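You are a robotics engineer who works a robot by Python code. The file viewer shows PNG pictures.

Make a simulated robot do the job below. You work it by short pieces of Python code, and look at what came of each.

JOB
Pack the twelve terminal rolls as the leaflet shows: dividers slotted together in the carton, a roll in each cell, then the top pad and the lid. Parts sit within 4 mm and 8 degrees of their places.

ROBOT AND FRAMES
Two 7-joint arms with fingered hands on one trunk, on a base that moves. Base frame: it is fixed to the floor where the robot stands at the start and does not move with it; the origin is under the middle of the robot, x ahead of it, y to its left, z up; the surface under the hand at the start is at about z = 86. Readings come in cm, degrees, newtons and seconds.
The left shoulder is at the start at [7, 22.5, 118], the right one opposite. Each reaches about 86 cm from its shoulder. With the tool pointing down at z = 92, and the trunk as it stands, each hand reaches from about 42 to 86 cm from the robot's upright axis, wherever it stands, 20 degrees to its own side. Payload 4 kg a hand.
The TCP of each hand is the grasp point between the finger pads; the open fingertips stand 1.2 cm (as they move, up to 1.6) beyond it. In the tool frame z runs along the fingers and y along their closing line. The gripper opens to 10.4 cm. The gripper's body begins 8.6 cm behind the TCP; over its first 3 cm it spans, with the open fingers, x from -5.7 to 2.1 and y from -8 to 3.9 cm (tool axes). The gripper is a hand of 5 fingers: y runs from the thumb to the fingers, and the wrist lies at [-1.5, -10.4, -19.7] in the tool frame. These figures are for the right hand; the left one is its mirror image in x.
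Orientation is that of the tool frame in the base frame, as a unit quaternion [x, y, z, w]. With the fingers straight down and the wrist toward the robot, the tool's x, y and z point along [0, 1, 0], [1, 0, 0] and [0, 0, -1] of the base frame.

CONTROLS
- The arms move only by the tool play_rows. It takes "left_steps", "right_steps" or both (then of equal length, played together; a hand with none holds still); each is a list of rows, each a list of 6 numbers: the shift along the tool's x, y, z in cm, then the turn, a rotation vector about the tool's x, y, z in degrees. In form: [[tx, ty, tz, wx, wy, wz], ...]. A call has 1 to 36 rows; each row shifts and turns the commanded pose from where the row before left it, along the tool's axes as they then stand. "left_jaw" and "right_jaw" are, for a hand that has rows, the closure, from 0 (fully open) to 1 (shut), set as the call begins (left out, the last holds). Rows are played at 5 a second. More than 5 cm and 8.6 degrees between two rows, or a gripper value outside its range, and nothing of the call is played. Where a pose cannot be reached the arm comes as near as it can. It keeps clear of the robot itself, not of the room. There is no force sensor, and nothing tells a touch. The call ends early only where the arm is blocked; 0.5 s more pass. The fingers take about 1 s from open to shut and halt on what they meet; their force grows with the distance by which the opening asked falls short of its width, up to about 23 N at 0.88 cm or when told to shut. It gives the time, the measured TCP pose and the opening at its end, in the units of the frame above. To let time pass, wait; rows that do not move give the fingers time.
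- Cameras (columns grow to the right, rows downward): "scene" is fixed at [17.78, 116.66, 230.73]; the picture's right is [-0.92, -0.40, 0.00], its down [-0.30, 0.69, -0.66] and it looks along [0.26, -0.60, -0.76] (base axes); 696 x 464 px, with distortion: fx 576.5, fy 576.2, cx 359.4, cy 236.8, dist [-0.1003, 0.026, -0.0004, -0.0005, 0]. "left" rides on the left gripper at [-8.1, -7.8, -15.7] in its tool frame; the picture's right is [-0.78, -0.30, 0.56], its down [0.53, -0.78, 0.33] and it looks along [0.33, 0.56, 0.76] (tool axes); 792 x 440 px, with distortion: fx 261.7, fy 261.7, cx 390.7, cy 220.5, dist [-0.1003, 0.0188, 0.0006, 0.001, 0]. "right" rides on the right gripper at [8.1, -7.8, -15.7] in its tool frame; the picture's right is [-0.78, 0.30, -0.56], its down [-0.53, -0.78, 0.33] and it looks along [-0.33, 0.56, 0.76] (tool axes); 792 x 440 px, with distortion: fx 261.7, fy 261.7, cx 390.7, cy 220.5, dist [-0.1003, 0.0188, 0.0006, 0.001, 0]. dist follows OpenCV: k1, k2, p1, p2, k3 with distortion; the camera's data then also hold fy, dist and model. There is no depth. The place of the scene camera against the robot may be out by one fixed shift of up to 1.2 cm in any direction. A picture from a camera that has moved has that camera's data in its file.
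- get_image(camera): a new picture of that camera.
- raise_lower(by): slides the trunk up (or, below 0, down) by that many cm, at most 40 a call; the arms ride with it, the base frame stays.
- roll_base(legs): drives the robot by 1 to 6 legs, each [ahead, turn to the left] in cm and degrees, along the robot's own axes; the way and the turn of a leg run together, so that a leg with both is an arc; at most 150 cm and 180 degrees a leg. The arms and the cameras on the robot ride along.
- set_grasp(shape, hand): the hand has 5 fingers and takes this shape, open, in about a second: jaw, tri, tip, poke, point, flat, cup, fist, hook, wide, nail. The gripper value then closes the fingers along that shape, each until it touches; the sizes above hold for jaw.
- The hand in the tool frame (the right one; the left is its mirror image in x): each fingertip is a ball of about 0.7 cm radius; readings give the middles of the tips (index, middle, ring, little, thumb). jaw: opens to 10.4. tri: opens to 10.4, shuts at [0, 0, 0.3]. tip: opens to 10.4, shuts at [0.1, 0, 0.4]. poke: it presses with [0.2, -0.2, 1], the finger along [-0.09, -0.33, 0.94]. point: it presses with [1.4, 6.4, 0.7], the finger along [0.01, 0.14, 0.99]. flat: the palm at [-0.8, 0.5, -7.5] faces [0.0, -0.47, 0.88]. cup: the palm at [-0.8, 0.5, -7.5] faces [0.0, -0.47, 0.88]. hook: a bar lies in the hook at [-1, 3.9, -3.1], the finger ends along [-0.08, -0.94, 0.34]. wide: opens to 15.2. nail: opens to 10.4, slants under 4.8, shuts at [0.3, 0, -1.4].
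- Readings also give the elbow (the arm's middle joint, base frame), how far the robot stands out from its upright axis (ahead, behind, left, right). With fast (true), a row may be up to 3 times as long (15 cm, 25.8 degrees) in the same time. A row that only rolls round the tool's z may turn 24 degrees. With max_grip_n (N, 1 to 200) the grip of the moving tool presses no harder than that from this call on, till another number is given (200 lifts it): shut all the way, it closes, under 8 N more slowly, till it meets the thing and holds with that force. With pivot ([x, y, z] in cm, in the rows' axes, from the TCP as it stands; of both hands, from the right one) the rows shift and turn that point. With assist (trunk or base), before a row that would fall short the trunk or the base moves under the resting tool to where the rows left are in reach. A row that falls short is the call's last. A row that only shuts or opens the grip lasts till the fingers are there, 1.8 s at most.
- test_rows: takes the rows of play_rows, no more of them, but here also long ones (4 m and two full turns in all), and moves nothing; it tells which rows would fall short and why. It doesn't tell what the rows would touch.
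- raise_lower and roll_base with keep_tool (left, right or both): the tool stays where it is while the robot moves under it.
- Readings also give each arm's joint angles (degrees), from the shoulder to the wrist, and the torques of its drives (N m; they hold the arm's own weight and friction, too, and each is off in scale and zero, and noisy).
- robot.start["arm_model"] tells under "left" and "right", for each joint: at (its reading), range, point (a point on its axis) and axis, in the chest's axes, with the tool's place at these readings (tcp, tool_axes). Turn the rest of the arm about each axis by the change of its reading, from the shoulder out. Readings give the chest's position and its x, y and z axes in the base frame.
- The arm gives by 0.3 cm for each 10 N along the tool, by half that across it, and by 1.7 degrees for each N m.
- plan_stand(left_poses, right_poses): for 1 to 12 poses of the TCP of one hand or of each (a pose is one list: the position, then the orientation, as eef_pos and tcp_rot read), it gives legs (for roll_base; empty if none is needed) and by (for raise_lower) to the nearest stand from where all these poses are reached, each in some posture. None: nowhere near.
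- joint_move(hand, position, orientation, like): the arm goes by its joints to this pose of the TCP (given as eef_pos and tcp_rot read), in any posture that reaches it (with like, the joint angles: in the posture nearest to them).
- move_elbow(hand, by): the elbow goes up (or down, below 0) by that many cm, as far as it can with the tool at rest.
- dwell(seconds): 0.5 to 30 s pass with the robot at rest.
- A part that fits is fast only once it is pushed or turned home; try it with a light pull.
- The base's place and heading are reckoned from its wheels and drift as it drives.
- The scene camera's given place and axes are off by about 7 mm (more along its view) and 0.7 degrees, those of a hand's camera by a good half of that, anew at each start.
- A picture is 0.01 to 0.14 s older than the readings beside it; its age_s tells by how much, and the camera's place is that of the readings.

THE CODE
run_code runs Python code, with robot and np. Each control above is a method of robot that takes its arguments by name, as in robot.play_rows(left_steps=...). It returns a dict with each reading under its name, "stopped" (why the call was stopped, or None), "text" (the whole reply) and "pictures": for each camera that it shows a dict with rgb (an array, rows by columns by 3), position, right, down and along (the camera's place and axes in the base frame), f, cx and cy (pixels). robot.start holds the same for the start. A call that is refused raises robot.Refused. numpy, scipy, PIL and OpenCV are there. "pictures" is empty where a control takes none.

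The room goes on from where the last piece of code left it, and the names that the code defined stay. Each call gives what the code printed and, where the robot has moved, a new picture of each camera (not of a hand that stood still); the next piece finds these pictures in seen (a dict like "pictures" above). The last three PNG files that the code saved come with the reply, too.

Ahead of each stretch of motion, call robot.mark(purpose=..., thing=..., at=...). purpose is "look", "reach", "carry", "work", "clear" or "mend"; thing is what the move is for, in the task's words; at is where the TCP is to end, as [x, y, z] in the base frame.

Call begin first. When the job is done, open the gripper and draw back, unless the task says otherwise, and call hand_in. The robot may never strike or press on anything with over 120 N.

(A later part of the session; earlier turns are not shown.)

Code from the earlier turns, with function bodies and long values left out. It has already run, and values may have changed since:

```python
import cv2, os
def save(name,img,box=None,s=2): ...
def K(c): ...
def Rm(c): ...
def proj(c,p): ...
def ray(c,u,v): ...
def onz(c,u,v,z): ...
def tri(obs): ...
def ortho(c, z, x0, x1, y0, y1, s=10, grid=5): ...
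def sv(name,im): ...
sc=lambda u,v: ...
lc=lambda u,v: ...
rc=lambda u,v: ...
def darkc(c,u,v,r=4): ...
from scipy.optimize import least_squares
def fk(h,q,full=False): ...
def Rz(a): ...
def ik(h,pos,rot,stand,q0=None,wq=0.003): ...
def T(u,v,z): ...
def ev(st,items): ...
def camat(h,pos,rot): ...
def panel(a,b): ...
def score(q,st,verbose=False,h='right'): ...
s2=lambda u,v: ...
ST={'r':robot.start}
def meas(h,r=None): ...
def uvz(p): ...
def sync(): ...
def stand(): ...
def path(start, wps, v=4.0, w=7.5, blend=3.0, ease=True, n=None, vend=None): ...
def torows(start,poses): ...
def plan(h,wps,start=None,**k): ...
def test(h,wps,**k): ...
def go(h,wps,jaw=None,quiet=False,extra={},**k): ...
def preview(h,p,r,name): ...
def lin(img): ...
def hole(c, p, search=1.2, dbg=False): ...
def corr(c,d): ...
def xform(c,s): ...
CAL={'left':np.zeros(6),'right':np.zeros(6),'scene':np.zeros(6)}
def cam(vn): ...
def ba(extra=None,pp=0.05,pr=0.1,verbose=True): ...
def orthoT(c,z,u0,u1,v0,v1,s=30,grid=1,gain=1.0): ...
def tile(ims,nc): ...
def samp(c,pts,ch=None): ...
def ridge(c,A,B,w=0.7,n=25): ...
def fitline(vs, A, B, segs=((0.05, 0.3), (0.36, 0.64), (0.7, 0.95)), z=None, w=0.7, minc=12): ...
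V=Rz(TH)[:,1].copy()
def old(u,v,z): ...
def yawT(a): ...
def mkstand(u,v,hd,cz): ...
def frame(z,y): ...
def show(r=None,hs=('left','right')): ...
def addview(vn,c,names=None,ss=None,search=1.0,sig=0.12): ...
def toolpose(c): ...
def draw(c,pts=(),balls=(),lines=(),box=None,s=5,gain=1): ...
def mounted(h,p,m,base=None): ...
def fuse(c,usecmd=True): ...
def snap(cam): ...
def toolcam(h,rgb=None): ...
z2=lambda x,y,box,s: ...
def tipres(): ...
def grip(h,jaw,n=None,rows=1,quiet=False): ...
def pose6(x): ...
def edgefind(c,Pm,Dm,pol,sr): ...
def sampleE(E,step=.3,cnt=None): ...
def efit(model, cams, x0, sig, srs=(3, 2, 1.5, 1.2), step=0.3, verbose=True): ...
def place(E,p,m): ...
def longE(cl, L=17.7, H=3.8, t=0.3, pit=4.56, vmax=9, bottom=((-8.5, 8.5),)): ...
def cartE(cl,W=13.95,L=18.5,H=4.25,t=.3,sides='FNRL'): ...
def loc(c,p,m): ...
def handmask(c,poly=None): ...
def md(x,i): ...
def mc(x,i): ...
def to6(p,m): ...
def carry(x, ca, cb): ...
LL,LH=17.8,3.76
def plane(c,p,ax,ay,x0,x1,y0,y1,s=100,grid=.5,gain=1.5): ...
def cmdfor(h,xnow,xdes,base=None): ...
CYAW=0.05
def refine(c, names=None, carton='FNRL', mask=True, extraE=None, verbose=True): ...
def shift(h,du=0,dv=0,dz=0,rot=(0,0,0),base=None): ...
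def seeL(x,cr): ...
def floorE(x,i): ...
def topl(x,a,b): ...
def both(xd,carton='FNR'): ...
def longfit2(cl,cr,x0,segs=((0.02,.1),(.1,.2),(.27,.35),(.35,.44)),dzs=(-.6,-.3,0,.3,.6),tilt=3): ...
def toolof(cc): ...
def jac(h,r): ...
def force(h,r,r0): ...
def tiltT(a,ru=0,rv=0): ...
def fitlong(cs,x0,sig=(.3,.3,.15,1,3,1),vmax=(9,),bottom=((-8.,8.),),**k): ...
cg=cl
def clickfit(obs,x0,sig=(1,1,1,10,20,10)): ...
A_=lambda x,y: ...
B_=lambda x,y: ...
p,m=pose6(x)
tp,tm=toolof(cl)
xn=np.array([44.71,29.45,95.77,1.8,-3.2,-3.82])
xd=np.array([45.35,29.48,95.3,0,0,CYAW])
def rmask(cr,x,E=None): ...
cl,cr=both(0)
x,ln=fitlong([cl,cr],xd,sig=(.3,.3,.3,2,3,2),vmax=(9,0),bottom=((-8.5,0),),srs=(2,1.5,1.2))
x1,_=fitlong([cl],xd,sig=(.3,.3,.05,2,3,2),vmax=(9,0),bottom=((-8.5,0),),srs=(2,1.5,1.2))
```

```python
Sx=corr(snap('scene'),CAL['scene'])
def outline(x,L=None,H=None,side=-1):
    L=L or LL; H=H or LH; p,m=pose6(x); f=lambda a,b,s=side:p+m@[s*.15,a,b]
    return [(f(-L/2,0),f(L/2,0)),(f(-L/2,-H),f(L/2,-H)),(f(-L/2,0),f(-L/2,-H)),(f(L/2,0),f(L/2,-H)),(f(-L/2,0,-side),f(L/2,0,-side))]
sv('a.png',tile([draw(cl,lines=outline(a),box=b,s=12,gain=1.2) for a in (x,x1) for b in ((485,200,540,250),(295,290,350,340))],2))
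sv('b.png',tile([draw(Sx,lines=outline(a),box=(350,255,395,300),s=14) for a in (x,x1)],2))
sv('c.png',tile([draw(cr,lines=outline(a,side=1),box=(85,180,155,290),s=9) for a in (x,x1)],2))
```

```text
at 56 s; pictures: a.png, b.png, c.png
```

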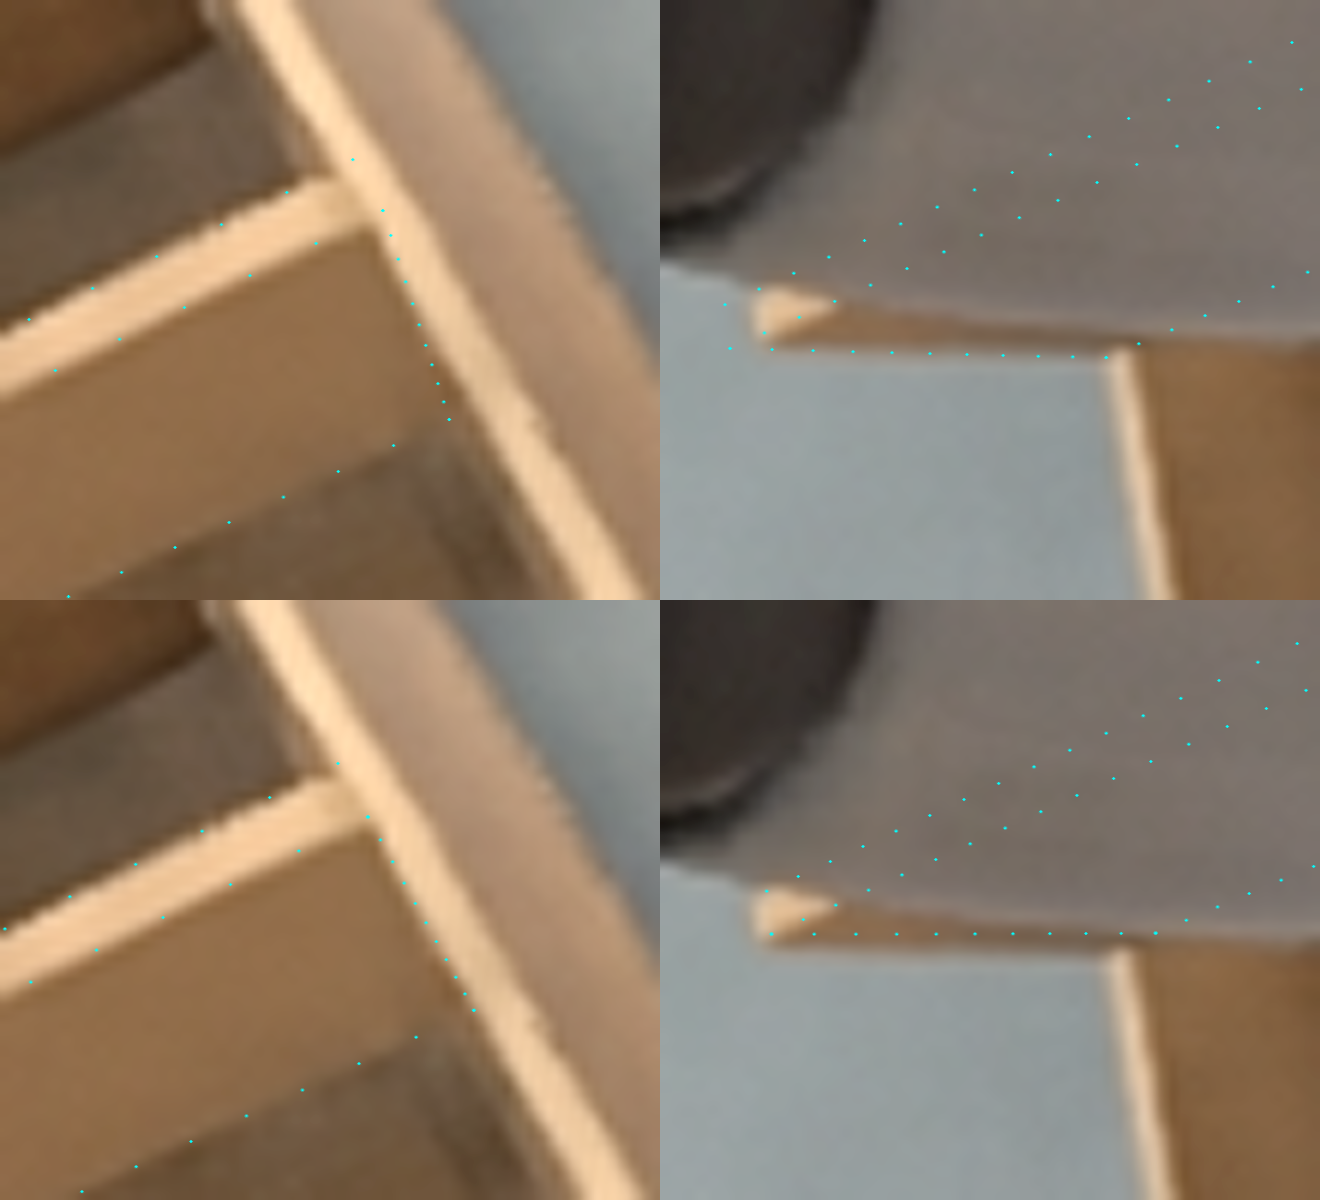

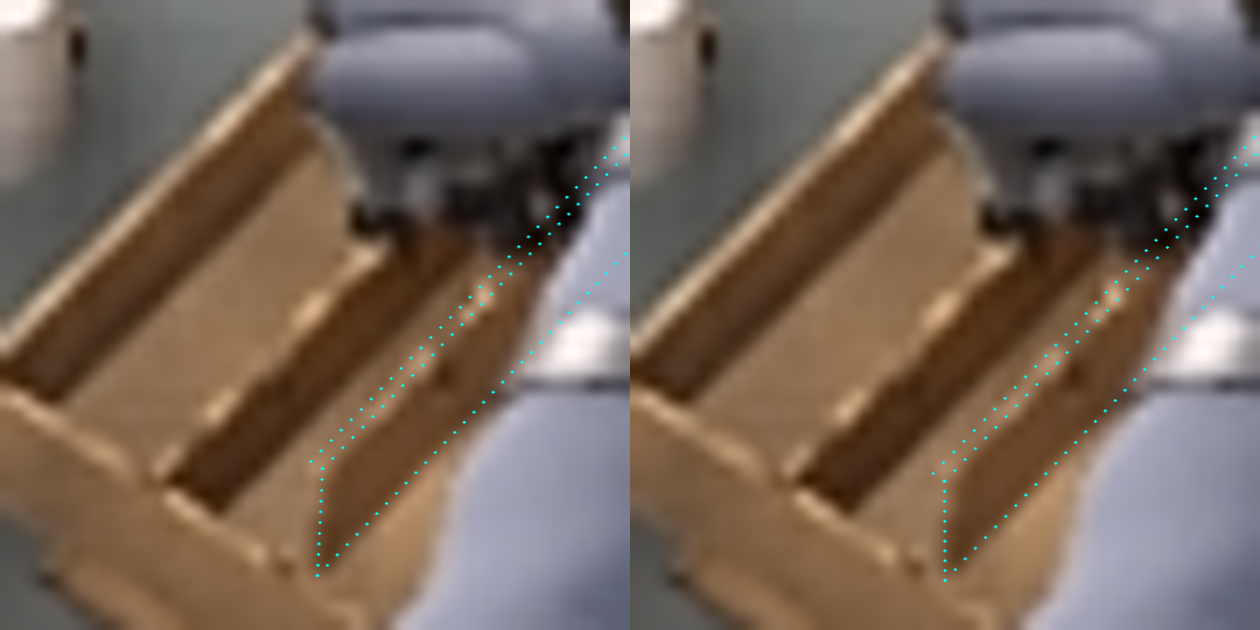

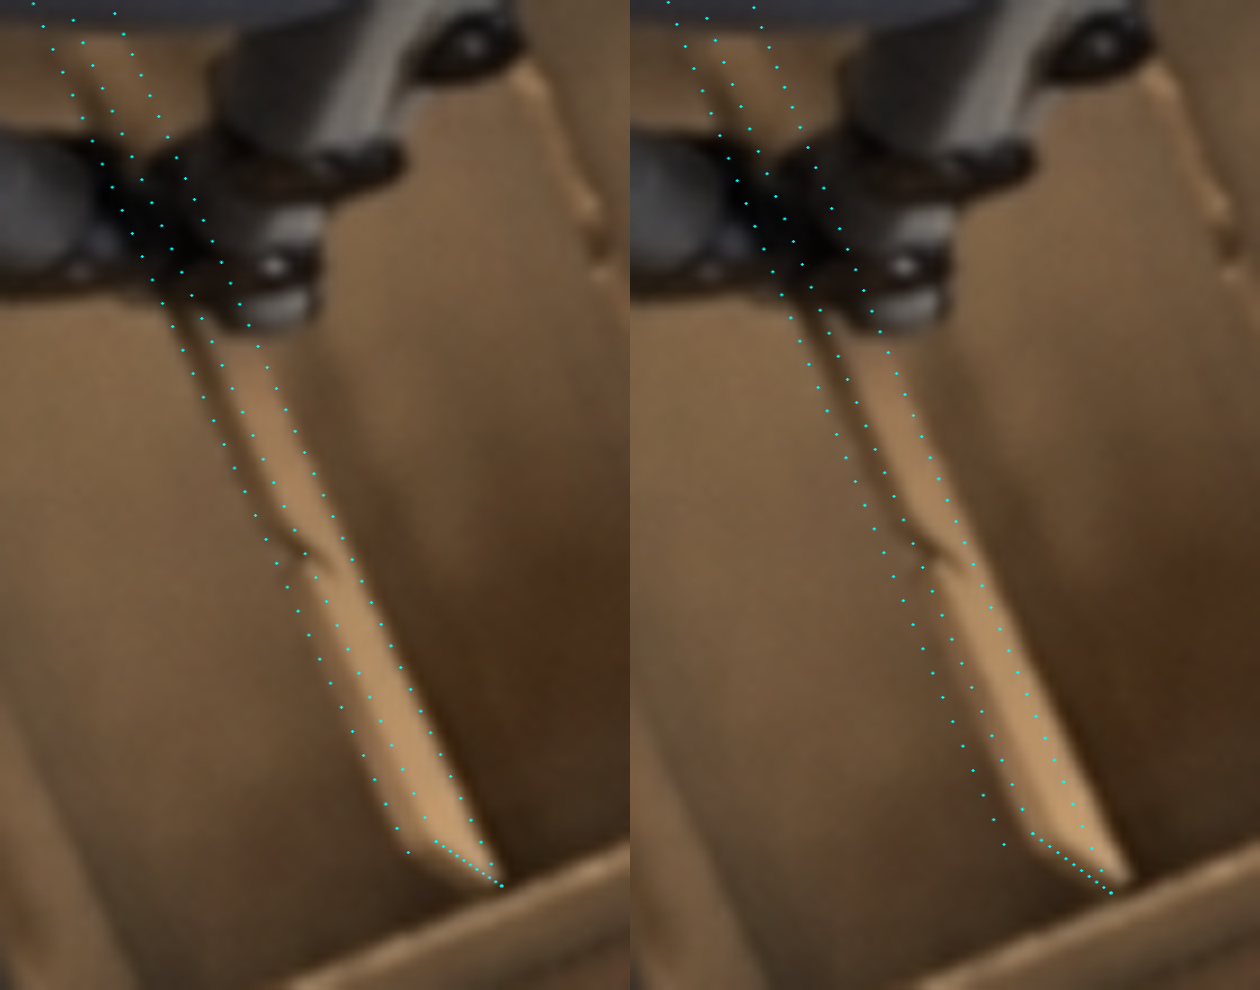

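```python
xn=x.copy(); xn[3]=0.45
w1=cmdfor('left',xn,[45.36,29.49,94.6,0,0,CYAW]); w2=cmdfor('left',xn,[45.36,29.49,91.1,0,0,CYAW])
go('left',[w1+(.4,),w2+(.9,)],blend=0)
xd=np.array([45.36,29.49,91.1,0,0,0])
cl,cr=both(0); rmask(cr,xd)
x,ln=fitlong([cl,cr],xd,sig=(.3,.05,.3,2,3,2),vmax=(9,0),bottom=((-7.5,0),),srs=(2,1.5,1.2)); print(uvz(toolof(cl)[0]),ST['r']['left_joint torques'])
sv('a.png',draw(cl,lines=ln[0],box=(290,200,540,340),s=6,gain=1.3)); sv('b.png',draw(cr,lines=ln[1],box=(60,180,160,300),s=7,gain=1.3))
```

```text
t 58.1 stopped None base [9.15, 16.99, -15.0] chest [9.31, 17.19, 132.94]
  left uvz [45.98 29.7  90.34] err [ 0.12  0.16 -0.04] [0.13 0.11 0.15] w 0.0 q [ 29.  39. -69. 122.   8. -84.  78.] elb [ 26.  60. 110.]
   tips [[-0.79, 0.02, 0.23], [0.76, 0.19, 0.33], [2.53, -0.43, -6.47], [3.72, -0.6, -6.98], [-0.11, -0.41, 0.24]]
 x [45.29, 29.46, 91.29, -0.31, -0.19, -0.1] 
 sd [0.01, 0.01, 0.02, 0.23, 0.08, 0.08] n 236 med px 0.09 inl 0.96
[45.91 29.54 90.43] [8.43, 1.93, 3.95, 4.34, -0.65, 0.08, 0.01]
at 58 s; pictures: scene, left, a.png, b.png
```

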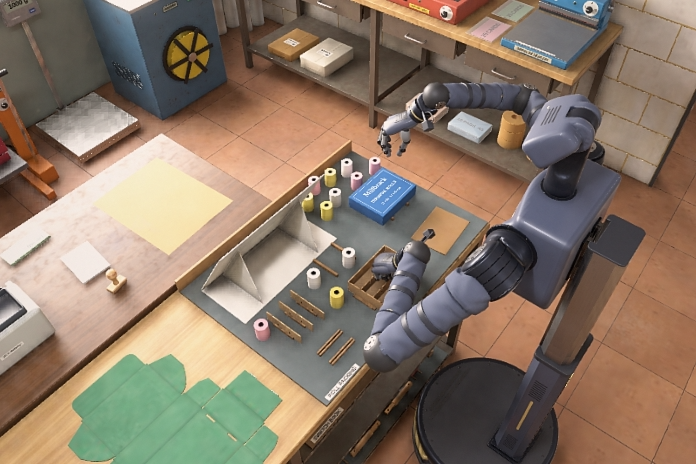

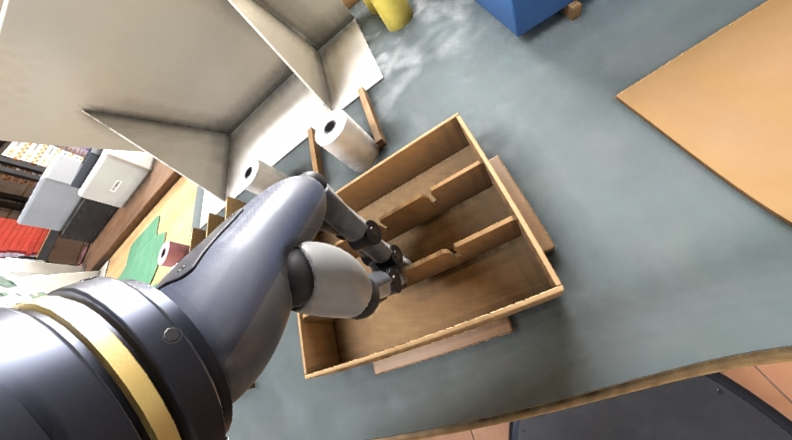

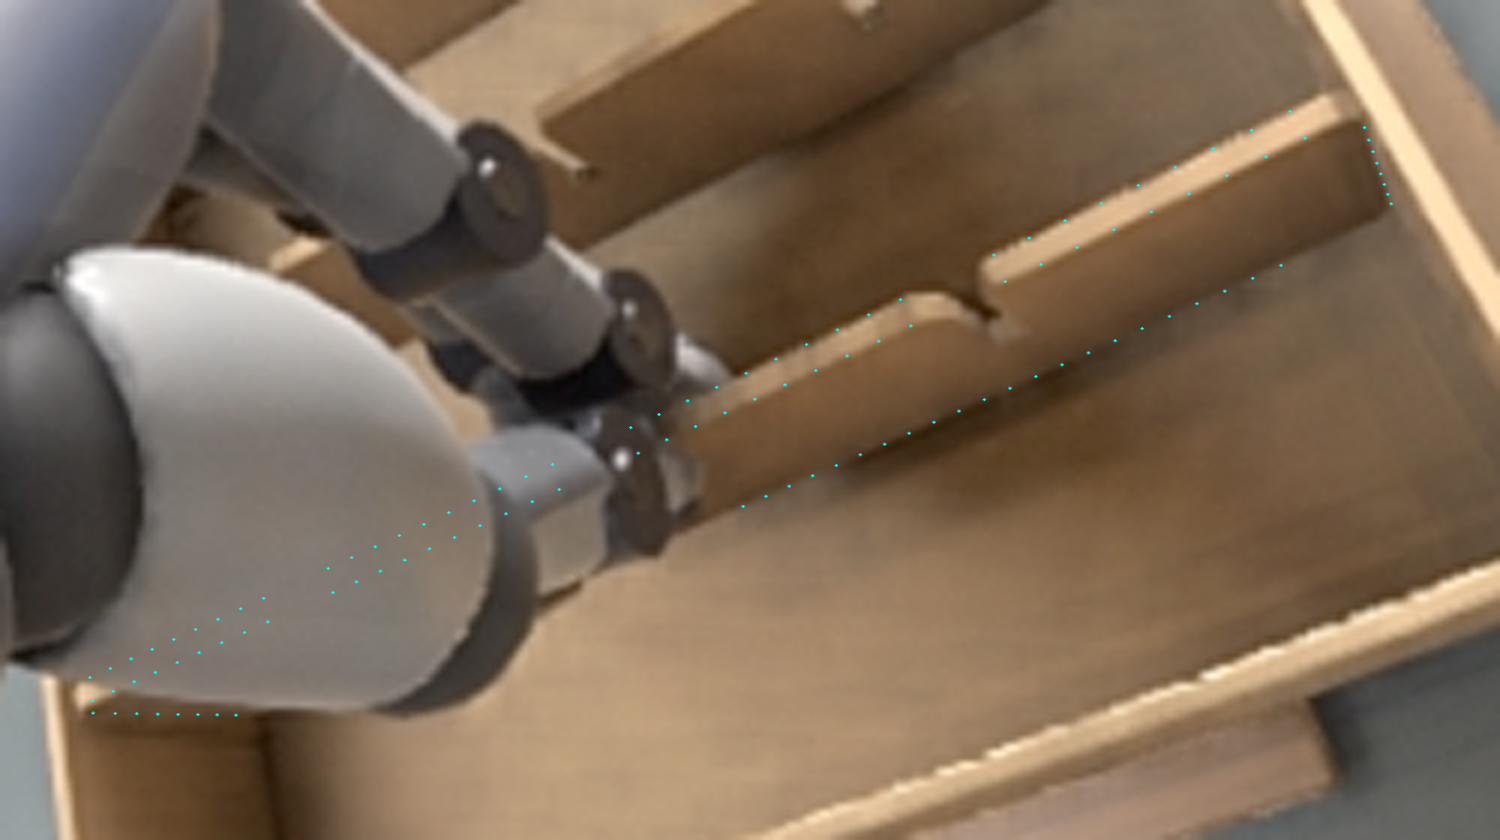

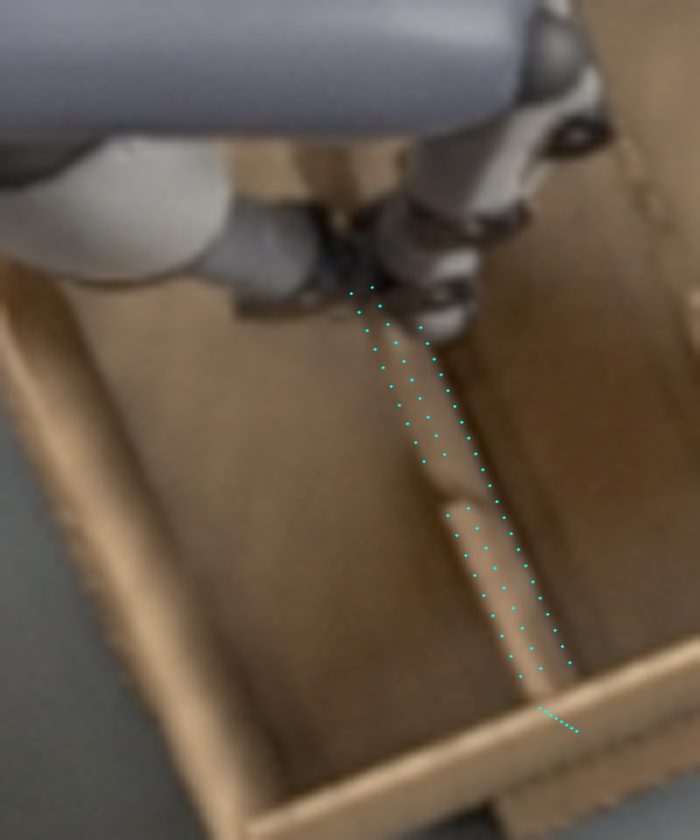

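```python
go('left',[shift('left',.04,0,-.27)],n=1,quiet=True)
grip('left',0.93,rows=2)
xd=np.array([45.33,29.49,91.04,0,0,0])
cl,cr=both(0); rmask(cr,xd)
sv('a.png',draw(cl,lines=outline(xd),box=(290,200,540,340),s=6,gain=1.3)); sv('b.png',draw(cr,lines=outline(xd,side=1),box=(60,180,160,300),s=7,gain=1.3))
```

```text
t 60.3 stopped None base [9.15, 16.99, -15.0] chest [9.29, 17.19, 132.94]
  left uvz [45.95 29.72 90.11] err [0.05 0.18 0.  ] [-0.   -0.08  0.16] w 0.92 q [ 29.  39. -69. 121.   8. -84.  78.] elb [ 26.  60. 110.]
   tips [[-0.92, 1.11, 0.4], [0.94, 1.14, 0.34], [2.54, -0.71, -5.62], [3.6, -0.9, -6.15], [-0.03, -1.45, 0.31]]
at 60 s; pictures: scene, left, a.png, b.png
```

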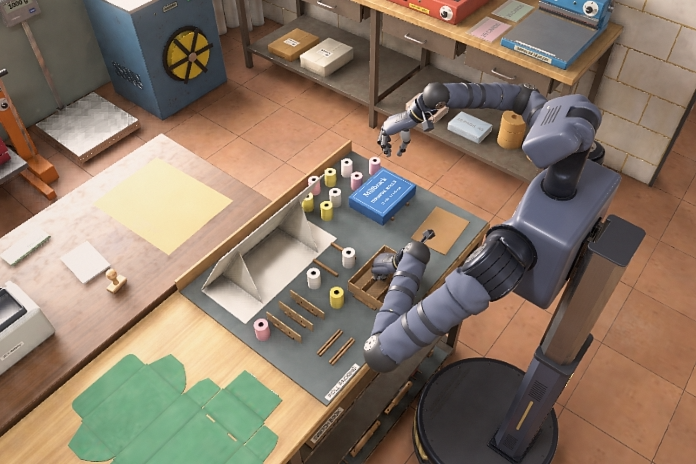

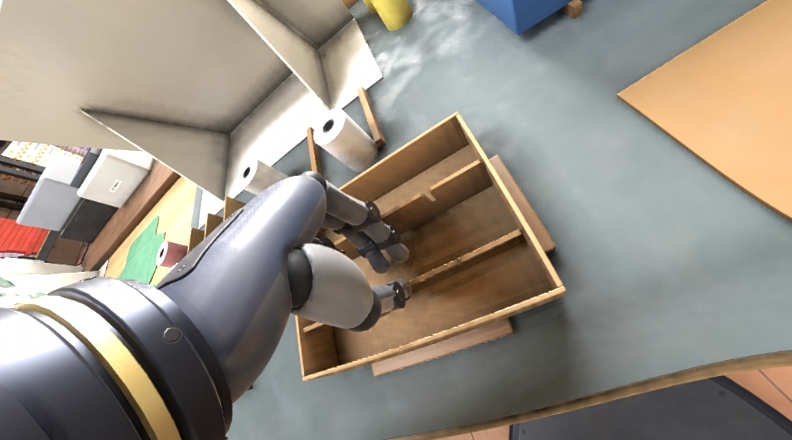

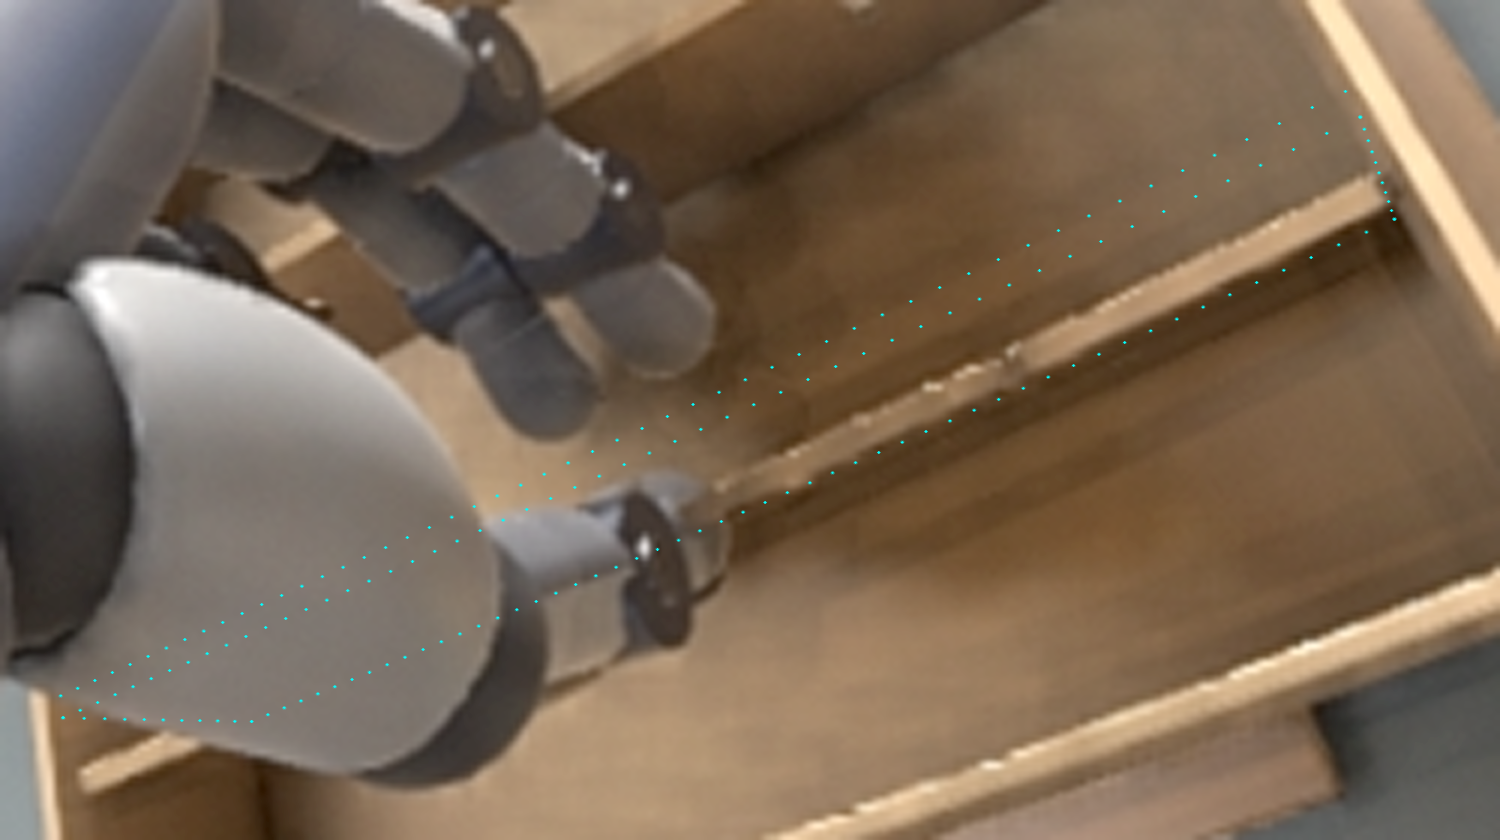

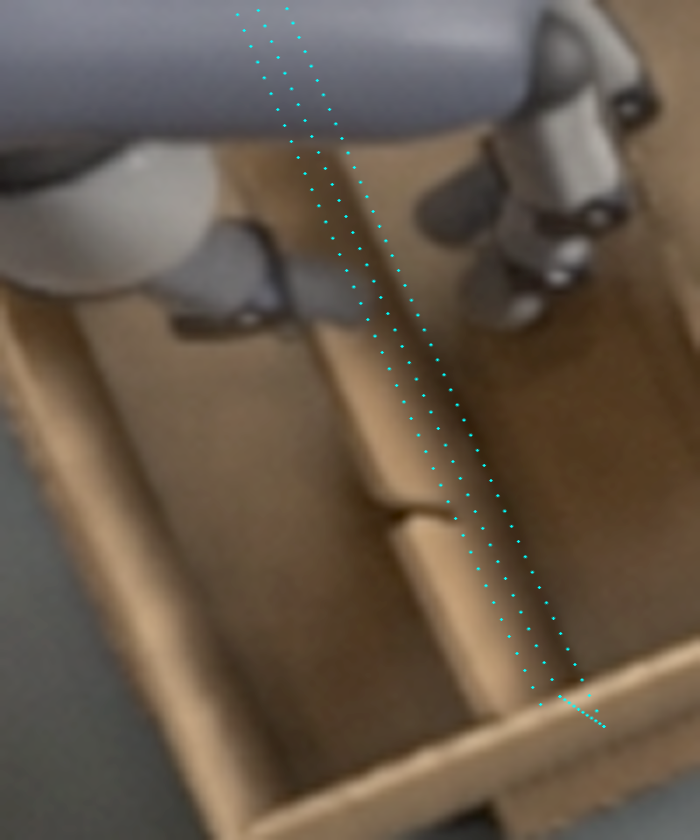

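```python
robot.mark(purpose='mend',thing='second long divider, caught on the thumb',at=T(42.8,56.5,90).tolist())
grip('left',1,6)
cl,cr=both(0); rmask(cr,xd)
sv('a.png',draw(cl,lines=outline(xd),box=(290,200,540,340),s=6,gain=1.3)); sv('b.png',draw(cr,lines=outline(xd,side=1),box=(60,180,160,300),s=7,gain=1.3))
```

```text
t 61.3 stopped None base [9.15, 16.99, -15.0] chest [9.25, 17.2, 132.94]
  left uvz [45.9  29.58 90.25] err [-0.    0.03  0.14] [-0.03  0.08  0.16] w 0.01 q [ 29.  39. -69. 122.   8. -84.  78.] elb [ 26.  60. 110.]
   tips [[-0.9, 0.39, 0.42], [0.93, 0.39, 0.4], [2.54, -0.71, -5.62], [3.6, -0.9, -6.15], [-0.01, -0.51, 0.35]]
at 61 s; pictures: scene, left, a.png, b.png
```

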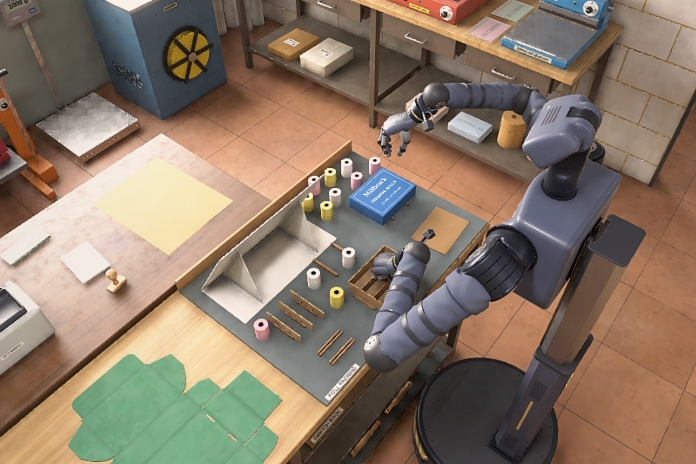

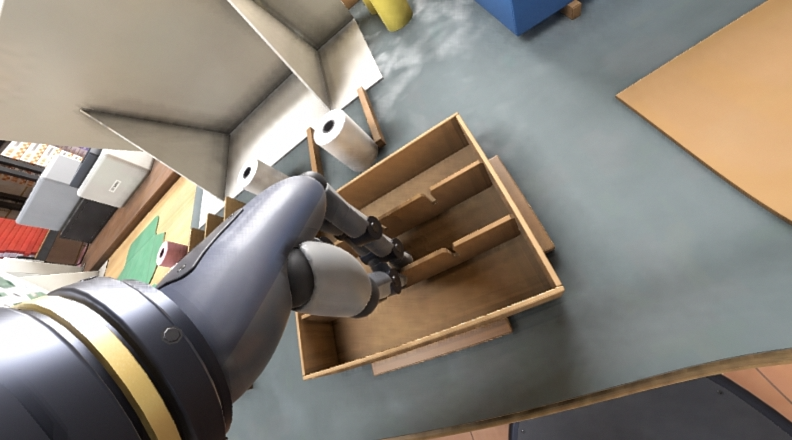

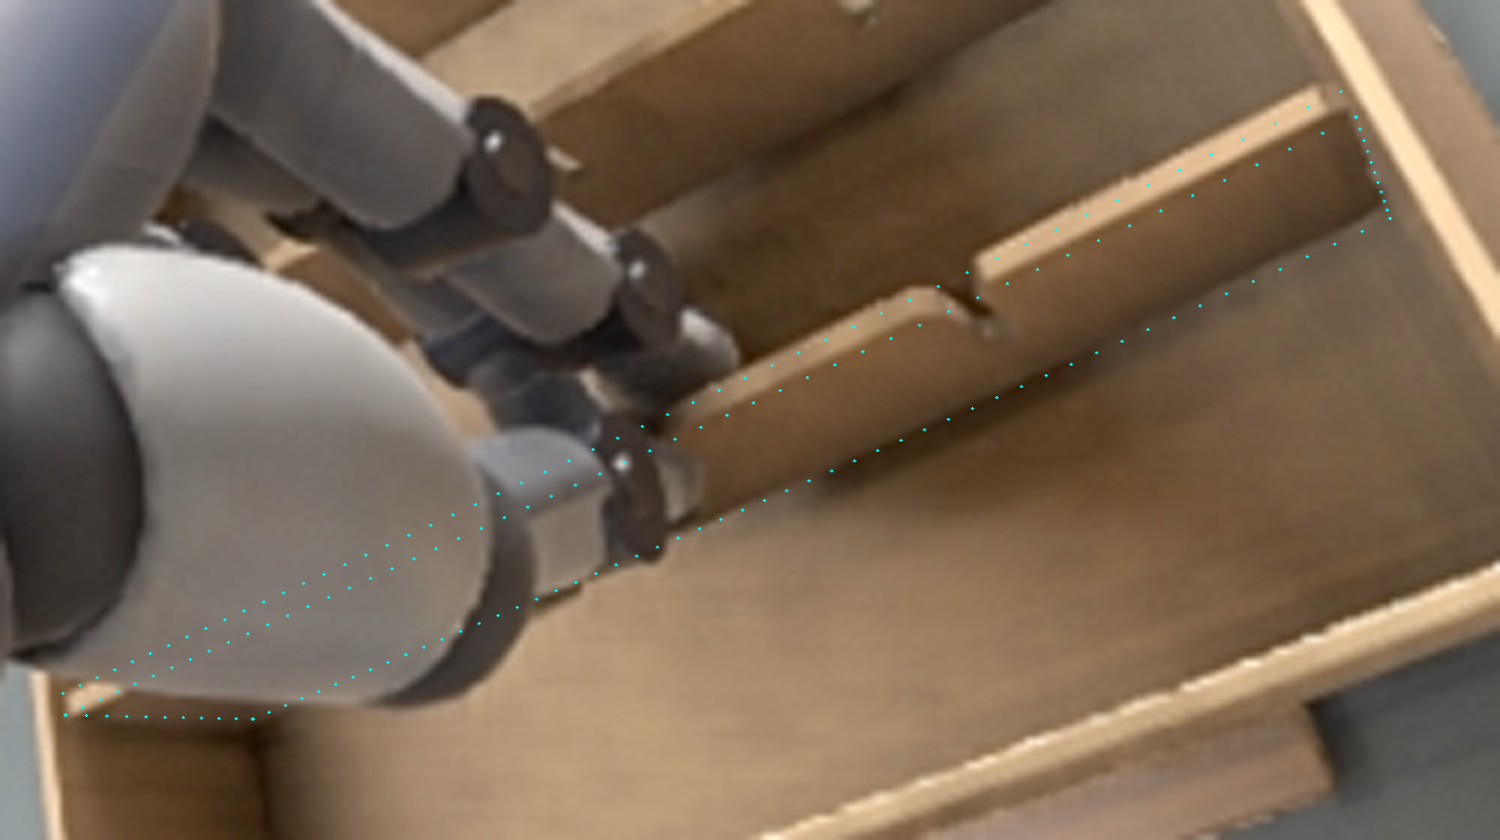

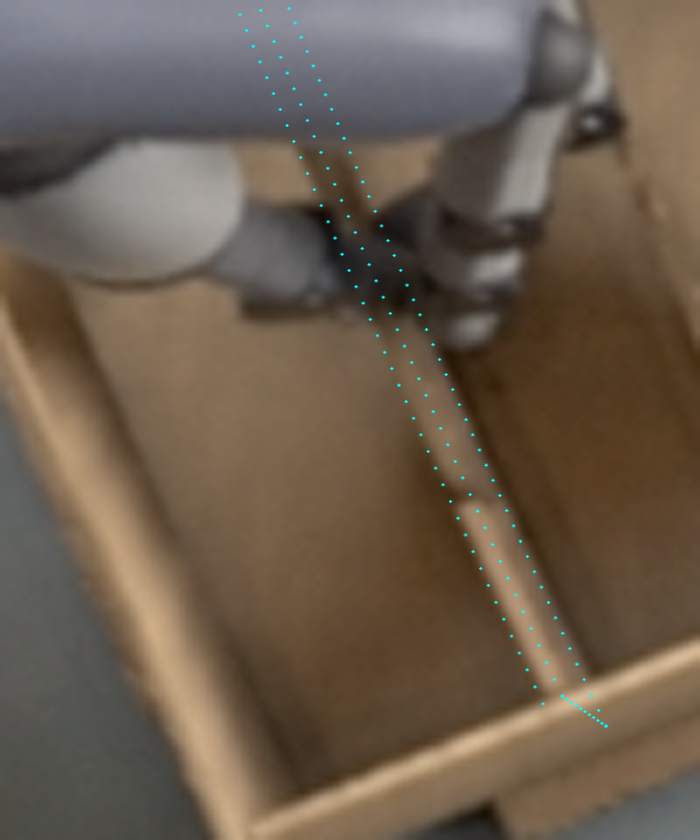

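```python
x,ln=fitlong([cl,cr],[45.42,29.5,91.15,0,1,0],sig=(.3,.1,.3,2,3,2),vmax=(9,0),bottom=((-7.5,0),),srs=(2,1.5,1.2)); xh,ch=x,cl
w=cmdfor('left',x,[42.17,56.45,92.0,0,0,0])
go('left',[shift('left',0,0,2)+(1.2,),shift('left',0,0,6.5)+(2,),(w[0]+[0,0,5.5]-8*V,w[1]),(w[0]+[0,0,2],w[1]),w+(1.2,)],blend=2.5)
cl=refine(snap('left'),carton='L'); cr=refine(snap('right')); xp=carry(xh,ch,cl); print('pred',xp)
sv('a.png',draw(cl,lines=outline(xp),box=(290,200,540,360),s=6,gain=1.3)); sv('b.png',draw(cr,lines=outline(xp,side=1),box=(0,0,120,160),s=7,gain=1.5))
```

```text
x [45.38, 29.51, 91.13, -0.21, 0.56, 0.51] 
 sd [0.01, 0.01, 0.02, 0.23, 0.08, 0.08] n 248 med px 0.08 inl 0.95
t 64.5 stopped None base [9.15, 16.99, -15.0] chest [9.32, 17.19, 132.97]
  left uvz [42.64 56.65 91.01] err [-0.06  0.17  0.02] [0.24 0.14 0.09] w 0.01 q [ 15.  87. -60. 121.  17. -37.  79.] elb [ 14.  74. 130.]
   tips [[-1.02, -0.04, 0.42], [0.99, 0.16, 0.39], [2.48, -0.49, -6.54], [3.69, -0.58, -7.12], [0.01, -0.58, 0.23]]
left trim [-0.02 -0.05 -0.09 -0.05  0.04 -0.14] holes [('P1', 0.1), ('Y1', 0.2)] edge (np.int64(64), np.float64(0.07))
right trim [ 0.   -0.03  0.06  0.06  0.09  0.01] holes [('W1', 0.3), ('Y1', 0.3), ('W2', 0.3), ('Y2', 0.1), ('Y3', 0.1), ('W3', 0.0), ('P3', 0.0)] edge (np.int64(299), np.float64(0.11))
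pred [42.14 56.53 91.93  0.12  0.04 -0.05]
at 65 s; pictures: scene, left, a.png, b.png
```

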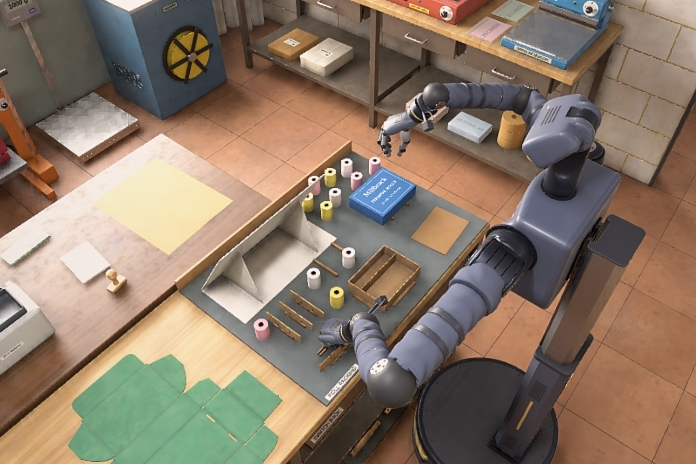

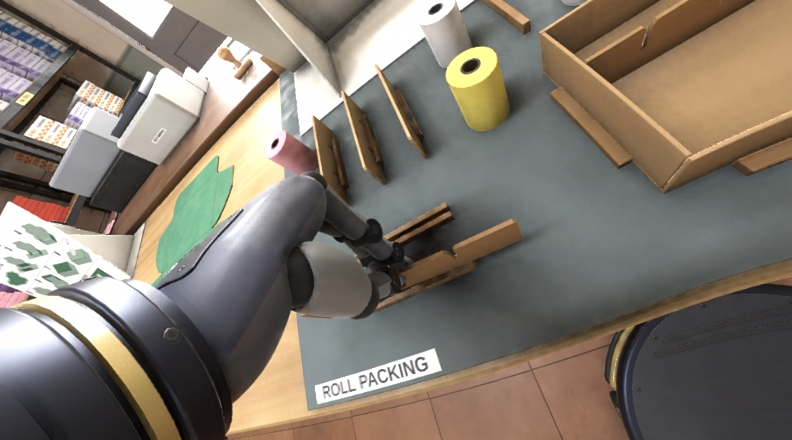

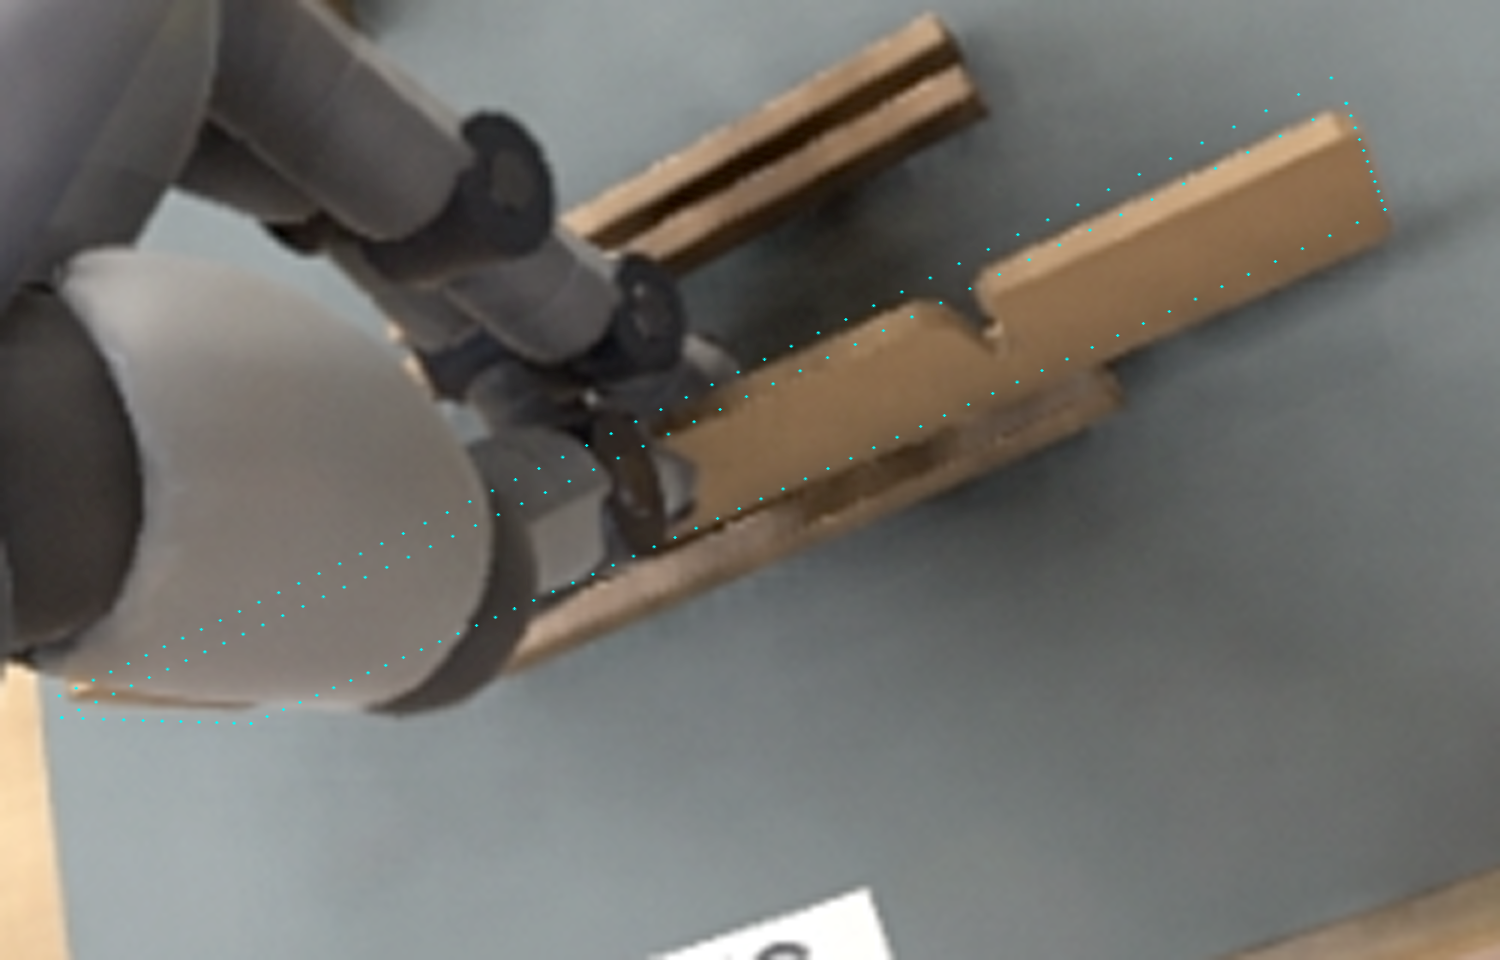

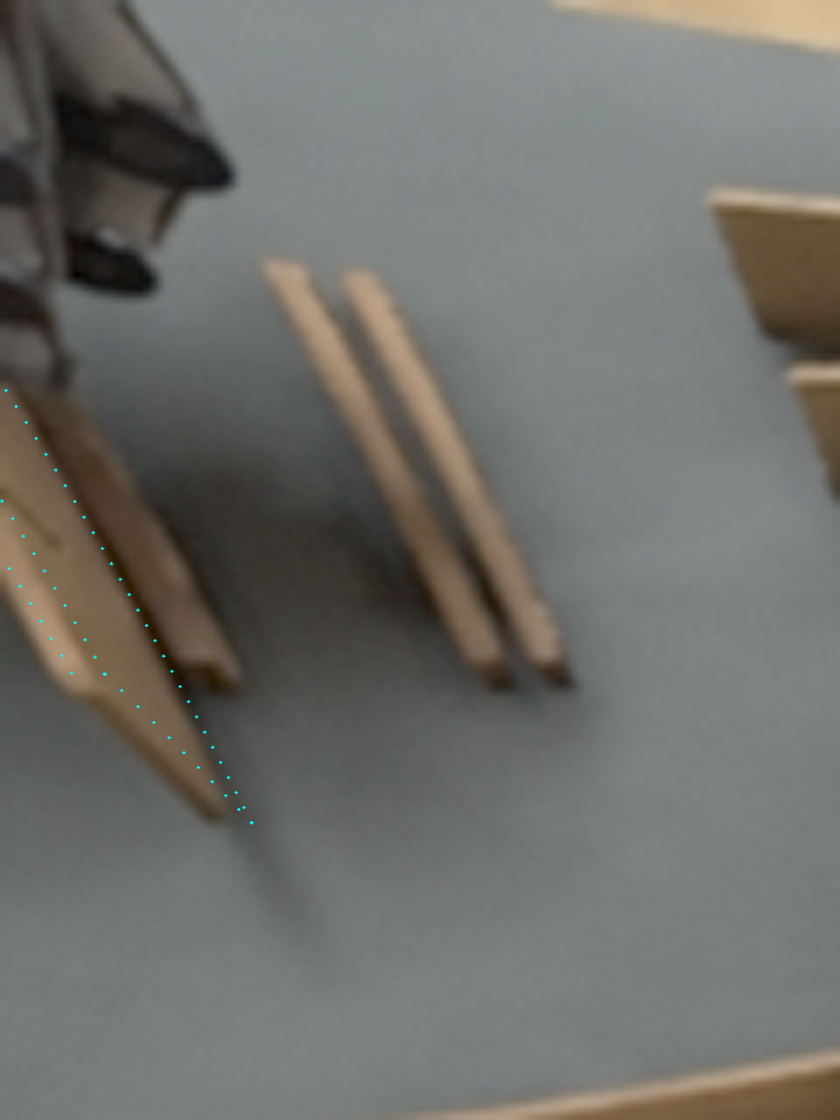

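```python
Sx=corr(snap('scene'),CAL['scene'])
cr['mask']=np.ones((440,792),np.uint8); cr['mask'][62:130,0:45]=0
A_=lambda x,y:z2(x,y,(290,200),6); B_=lambda x,y:z2(x,y,(0,0),7)
x=clickfit([(cl,(0,-8.7,0),A_(1335,120)),(cl,(0,-4.98,0),A_(995,275)),(cl,(0,8.7,0),A_(78,682)),(cl,(-.15,-8.83,-3.69),A_(1388,230)),(cr,(0,-8.7,0),B_(80,687)),(cr,(0,-8.83,-3.69),B_(220,817))],xp,sig=(.3,.3,.2,2,3,3))
x,ln=fitlong([cl,cr],x,sig=(.3,.3,.2,2,3,2),vmax=(9,0),bottom=((-8.5,0),),srs=(2,1.5,1.2))
def rails(x,i):
    E=[]
    for u0,ks in ((x[0],(0,1,2,3)),(x[1],(0,1) if i!=1 else (2,3))):
        p,m=pose6([u0,56.45,x[2],0,0,x[5]]); g,w=x[3]/2,x[4]
        ed=[(-g-w,1),(-g,-1),(g,1),(g+w,-1)]
        E+=place([((ed[k][0],-4.5,0),(ed[k][0],-.5 if i==0 else (4.5 if u0>45 else -2),0),(ed[k][1],0,0)) for k in ks],p,m)
    return E
xr=efit(rails,[cl,cr],[46.69,42.17,87.75,.4,.42,0],[.2,.2,.3,.1,.1,.5],srs=(2,1.5,1.2),step=.15)
sv('a.png',draw(cl,lines=ln[0]+[e[:2] for e in rails(xr,0)],box=(290,190,540,350),s=6,gain=1.3)); sv('b.png',draw(cr,lines=ln[1]+[e[:2] for e in rails(xr,1)],box=(0,20,100,130),s=8,gain=1.5)); sv('c.png',draw(Sx,lines=outline(x),box=(305,325,375,385),s=12))
```

```text
click [42.19, 56.47, 91.75, 0.74, 1.09, -1.38] [ 0.  -0.2 -0.2  0.2 -0.4  0.   0.4  0.3 -0.  -1.4  0.6  1.6]
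 x [42.17, 56.51, 91.77, 0.85, 0.55, -1.55] 
 sd [0.01, 0.01, 0.02, 0.17, 0.08, 0.06] n 216 med px 0.09 inl 1.00
 x [46.78, 42.11, 87.69, 0.44, 0.49, 0.09] 
 sd [0.02, 0.01, 0.04, 0.01, 0.01, 0.16] n 127 med px 0.08 inl 0.99
at 65 s; pictures: a.png, b.png, c.png
```

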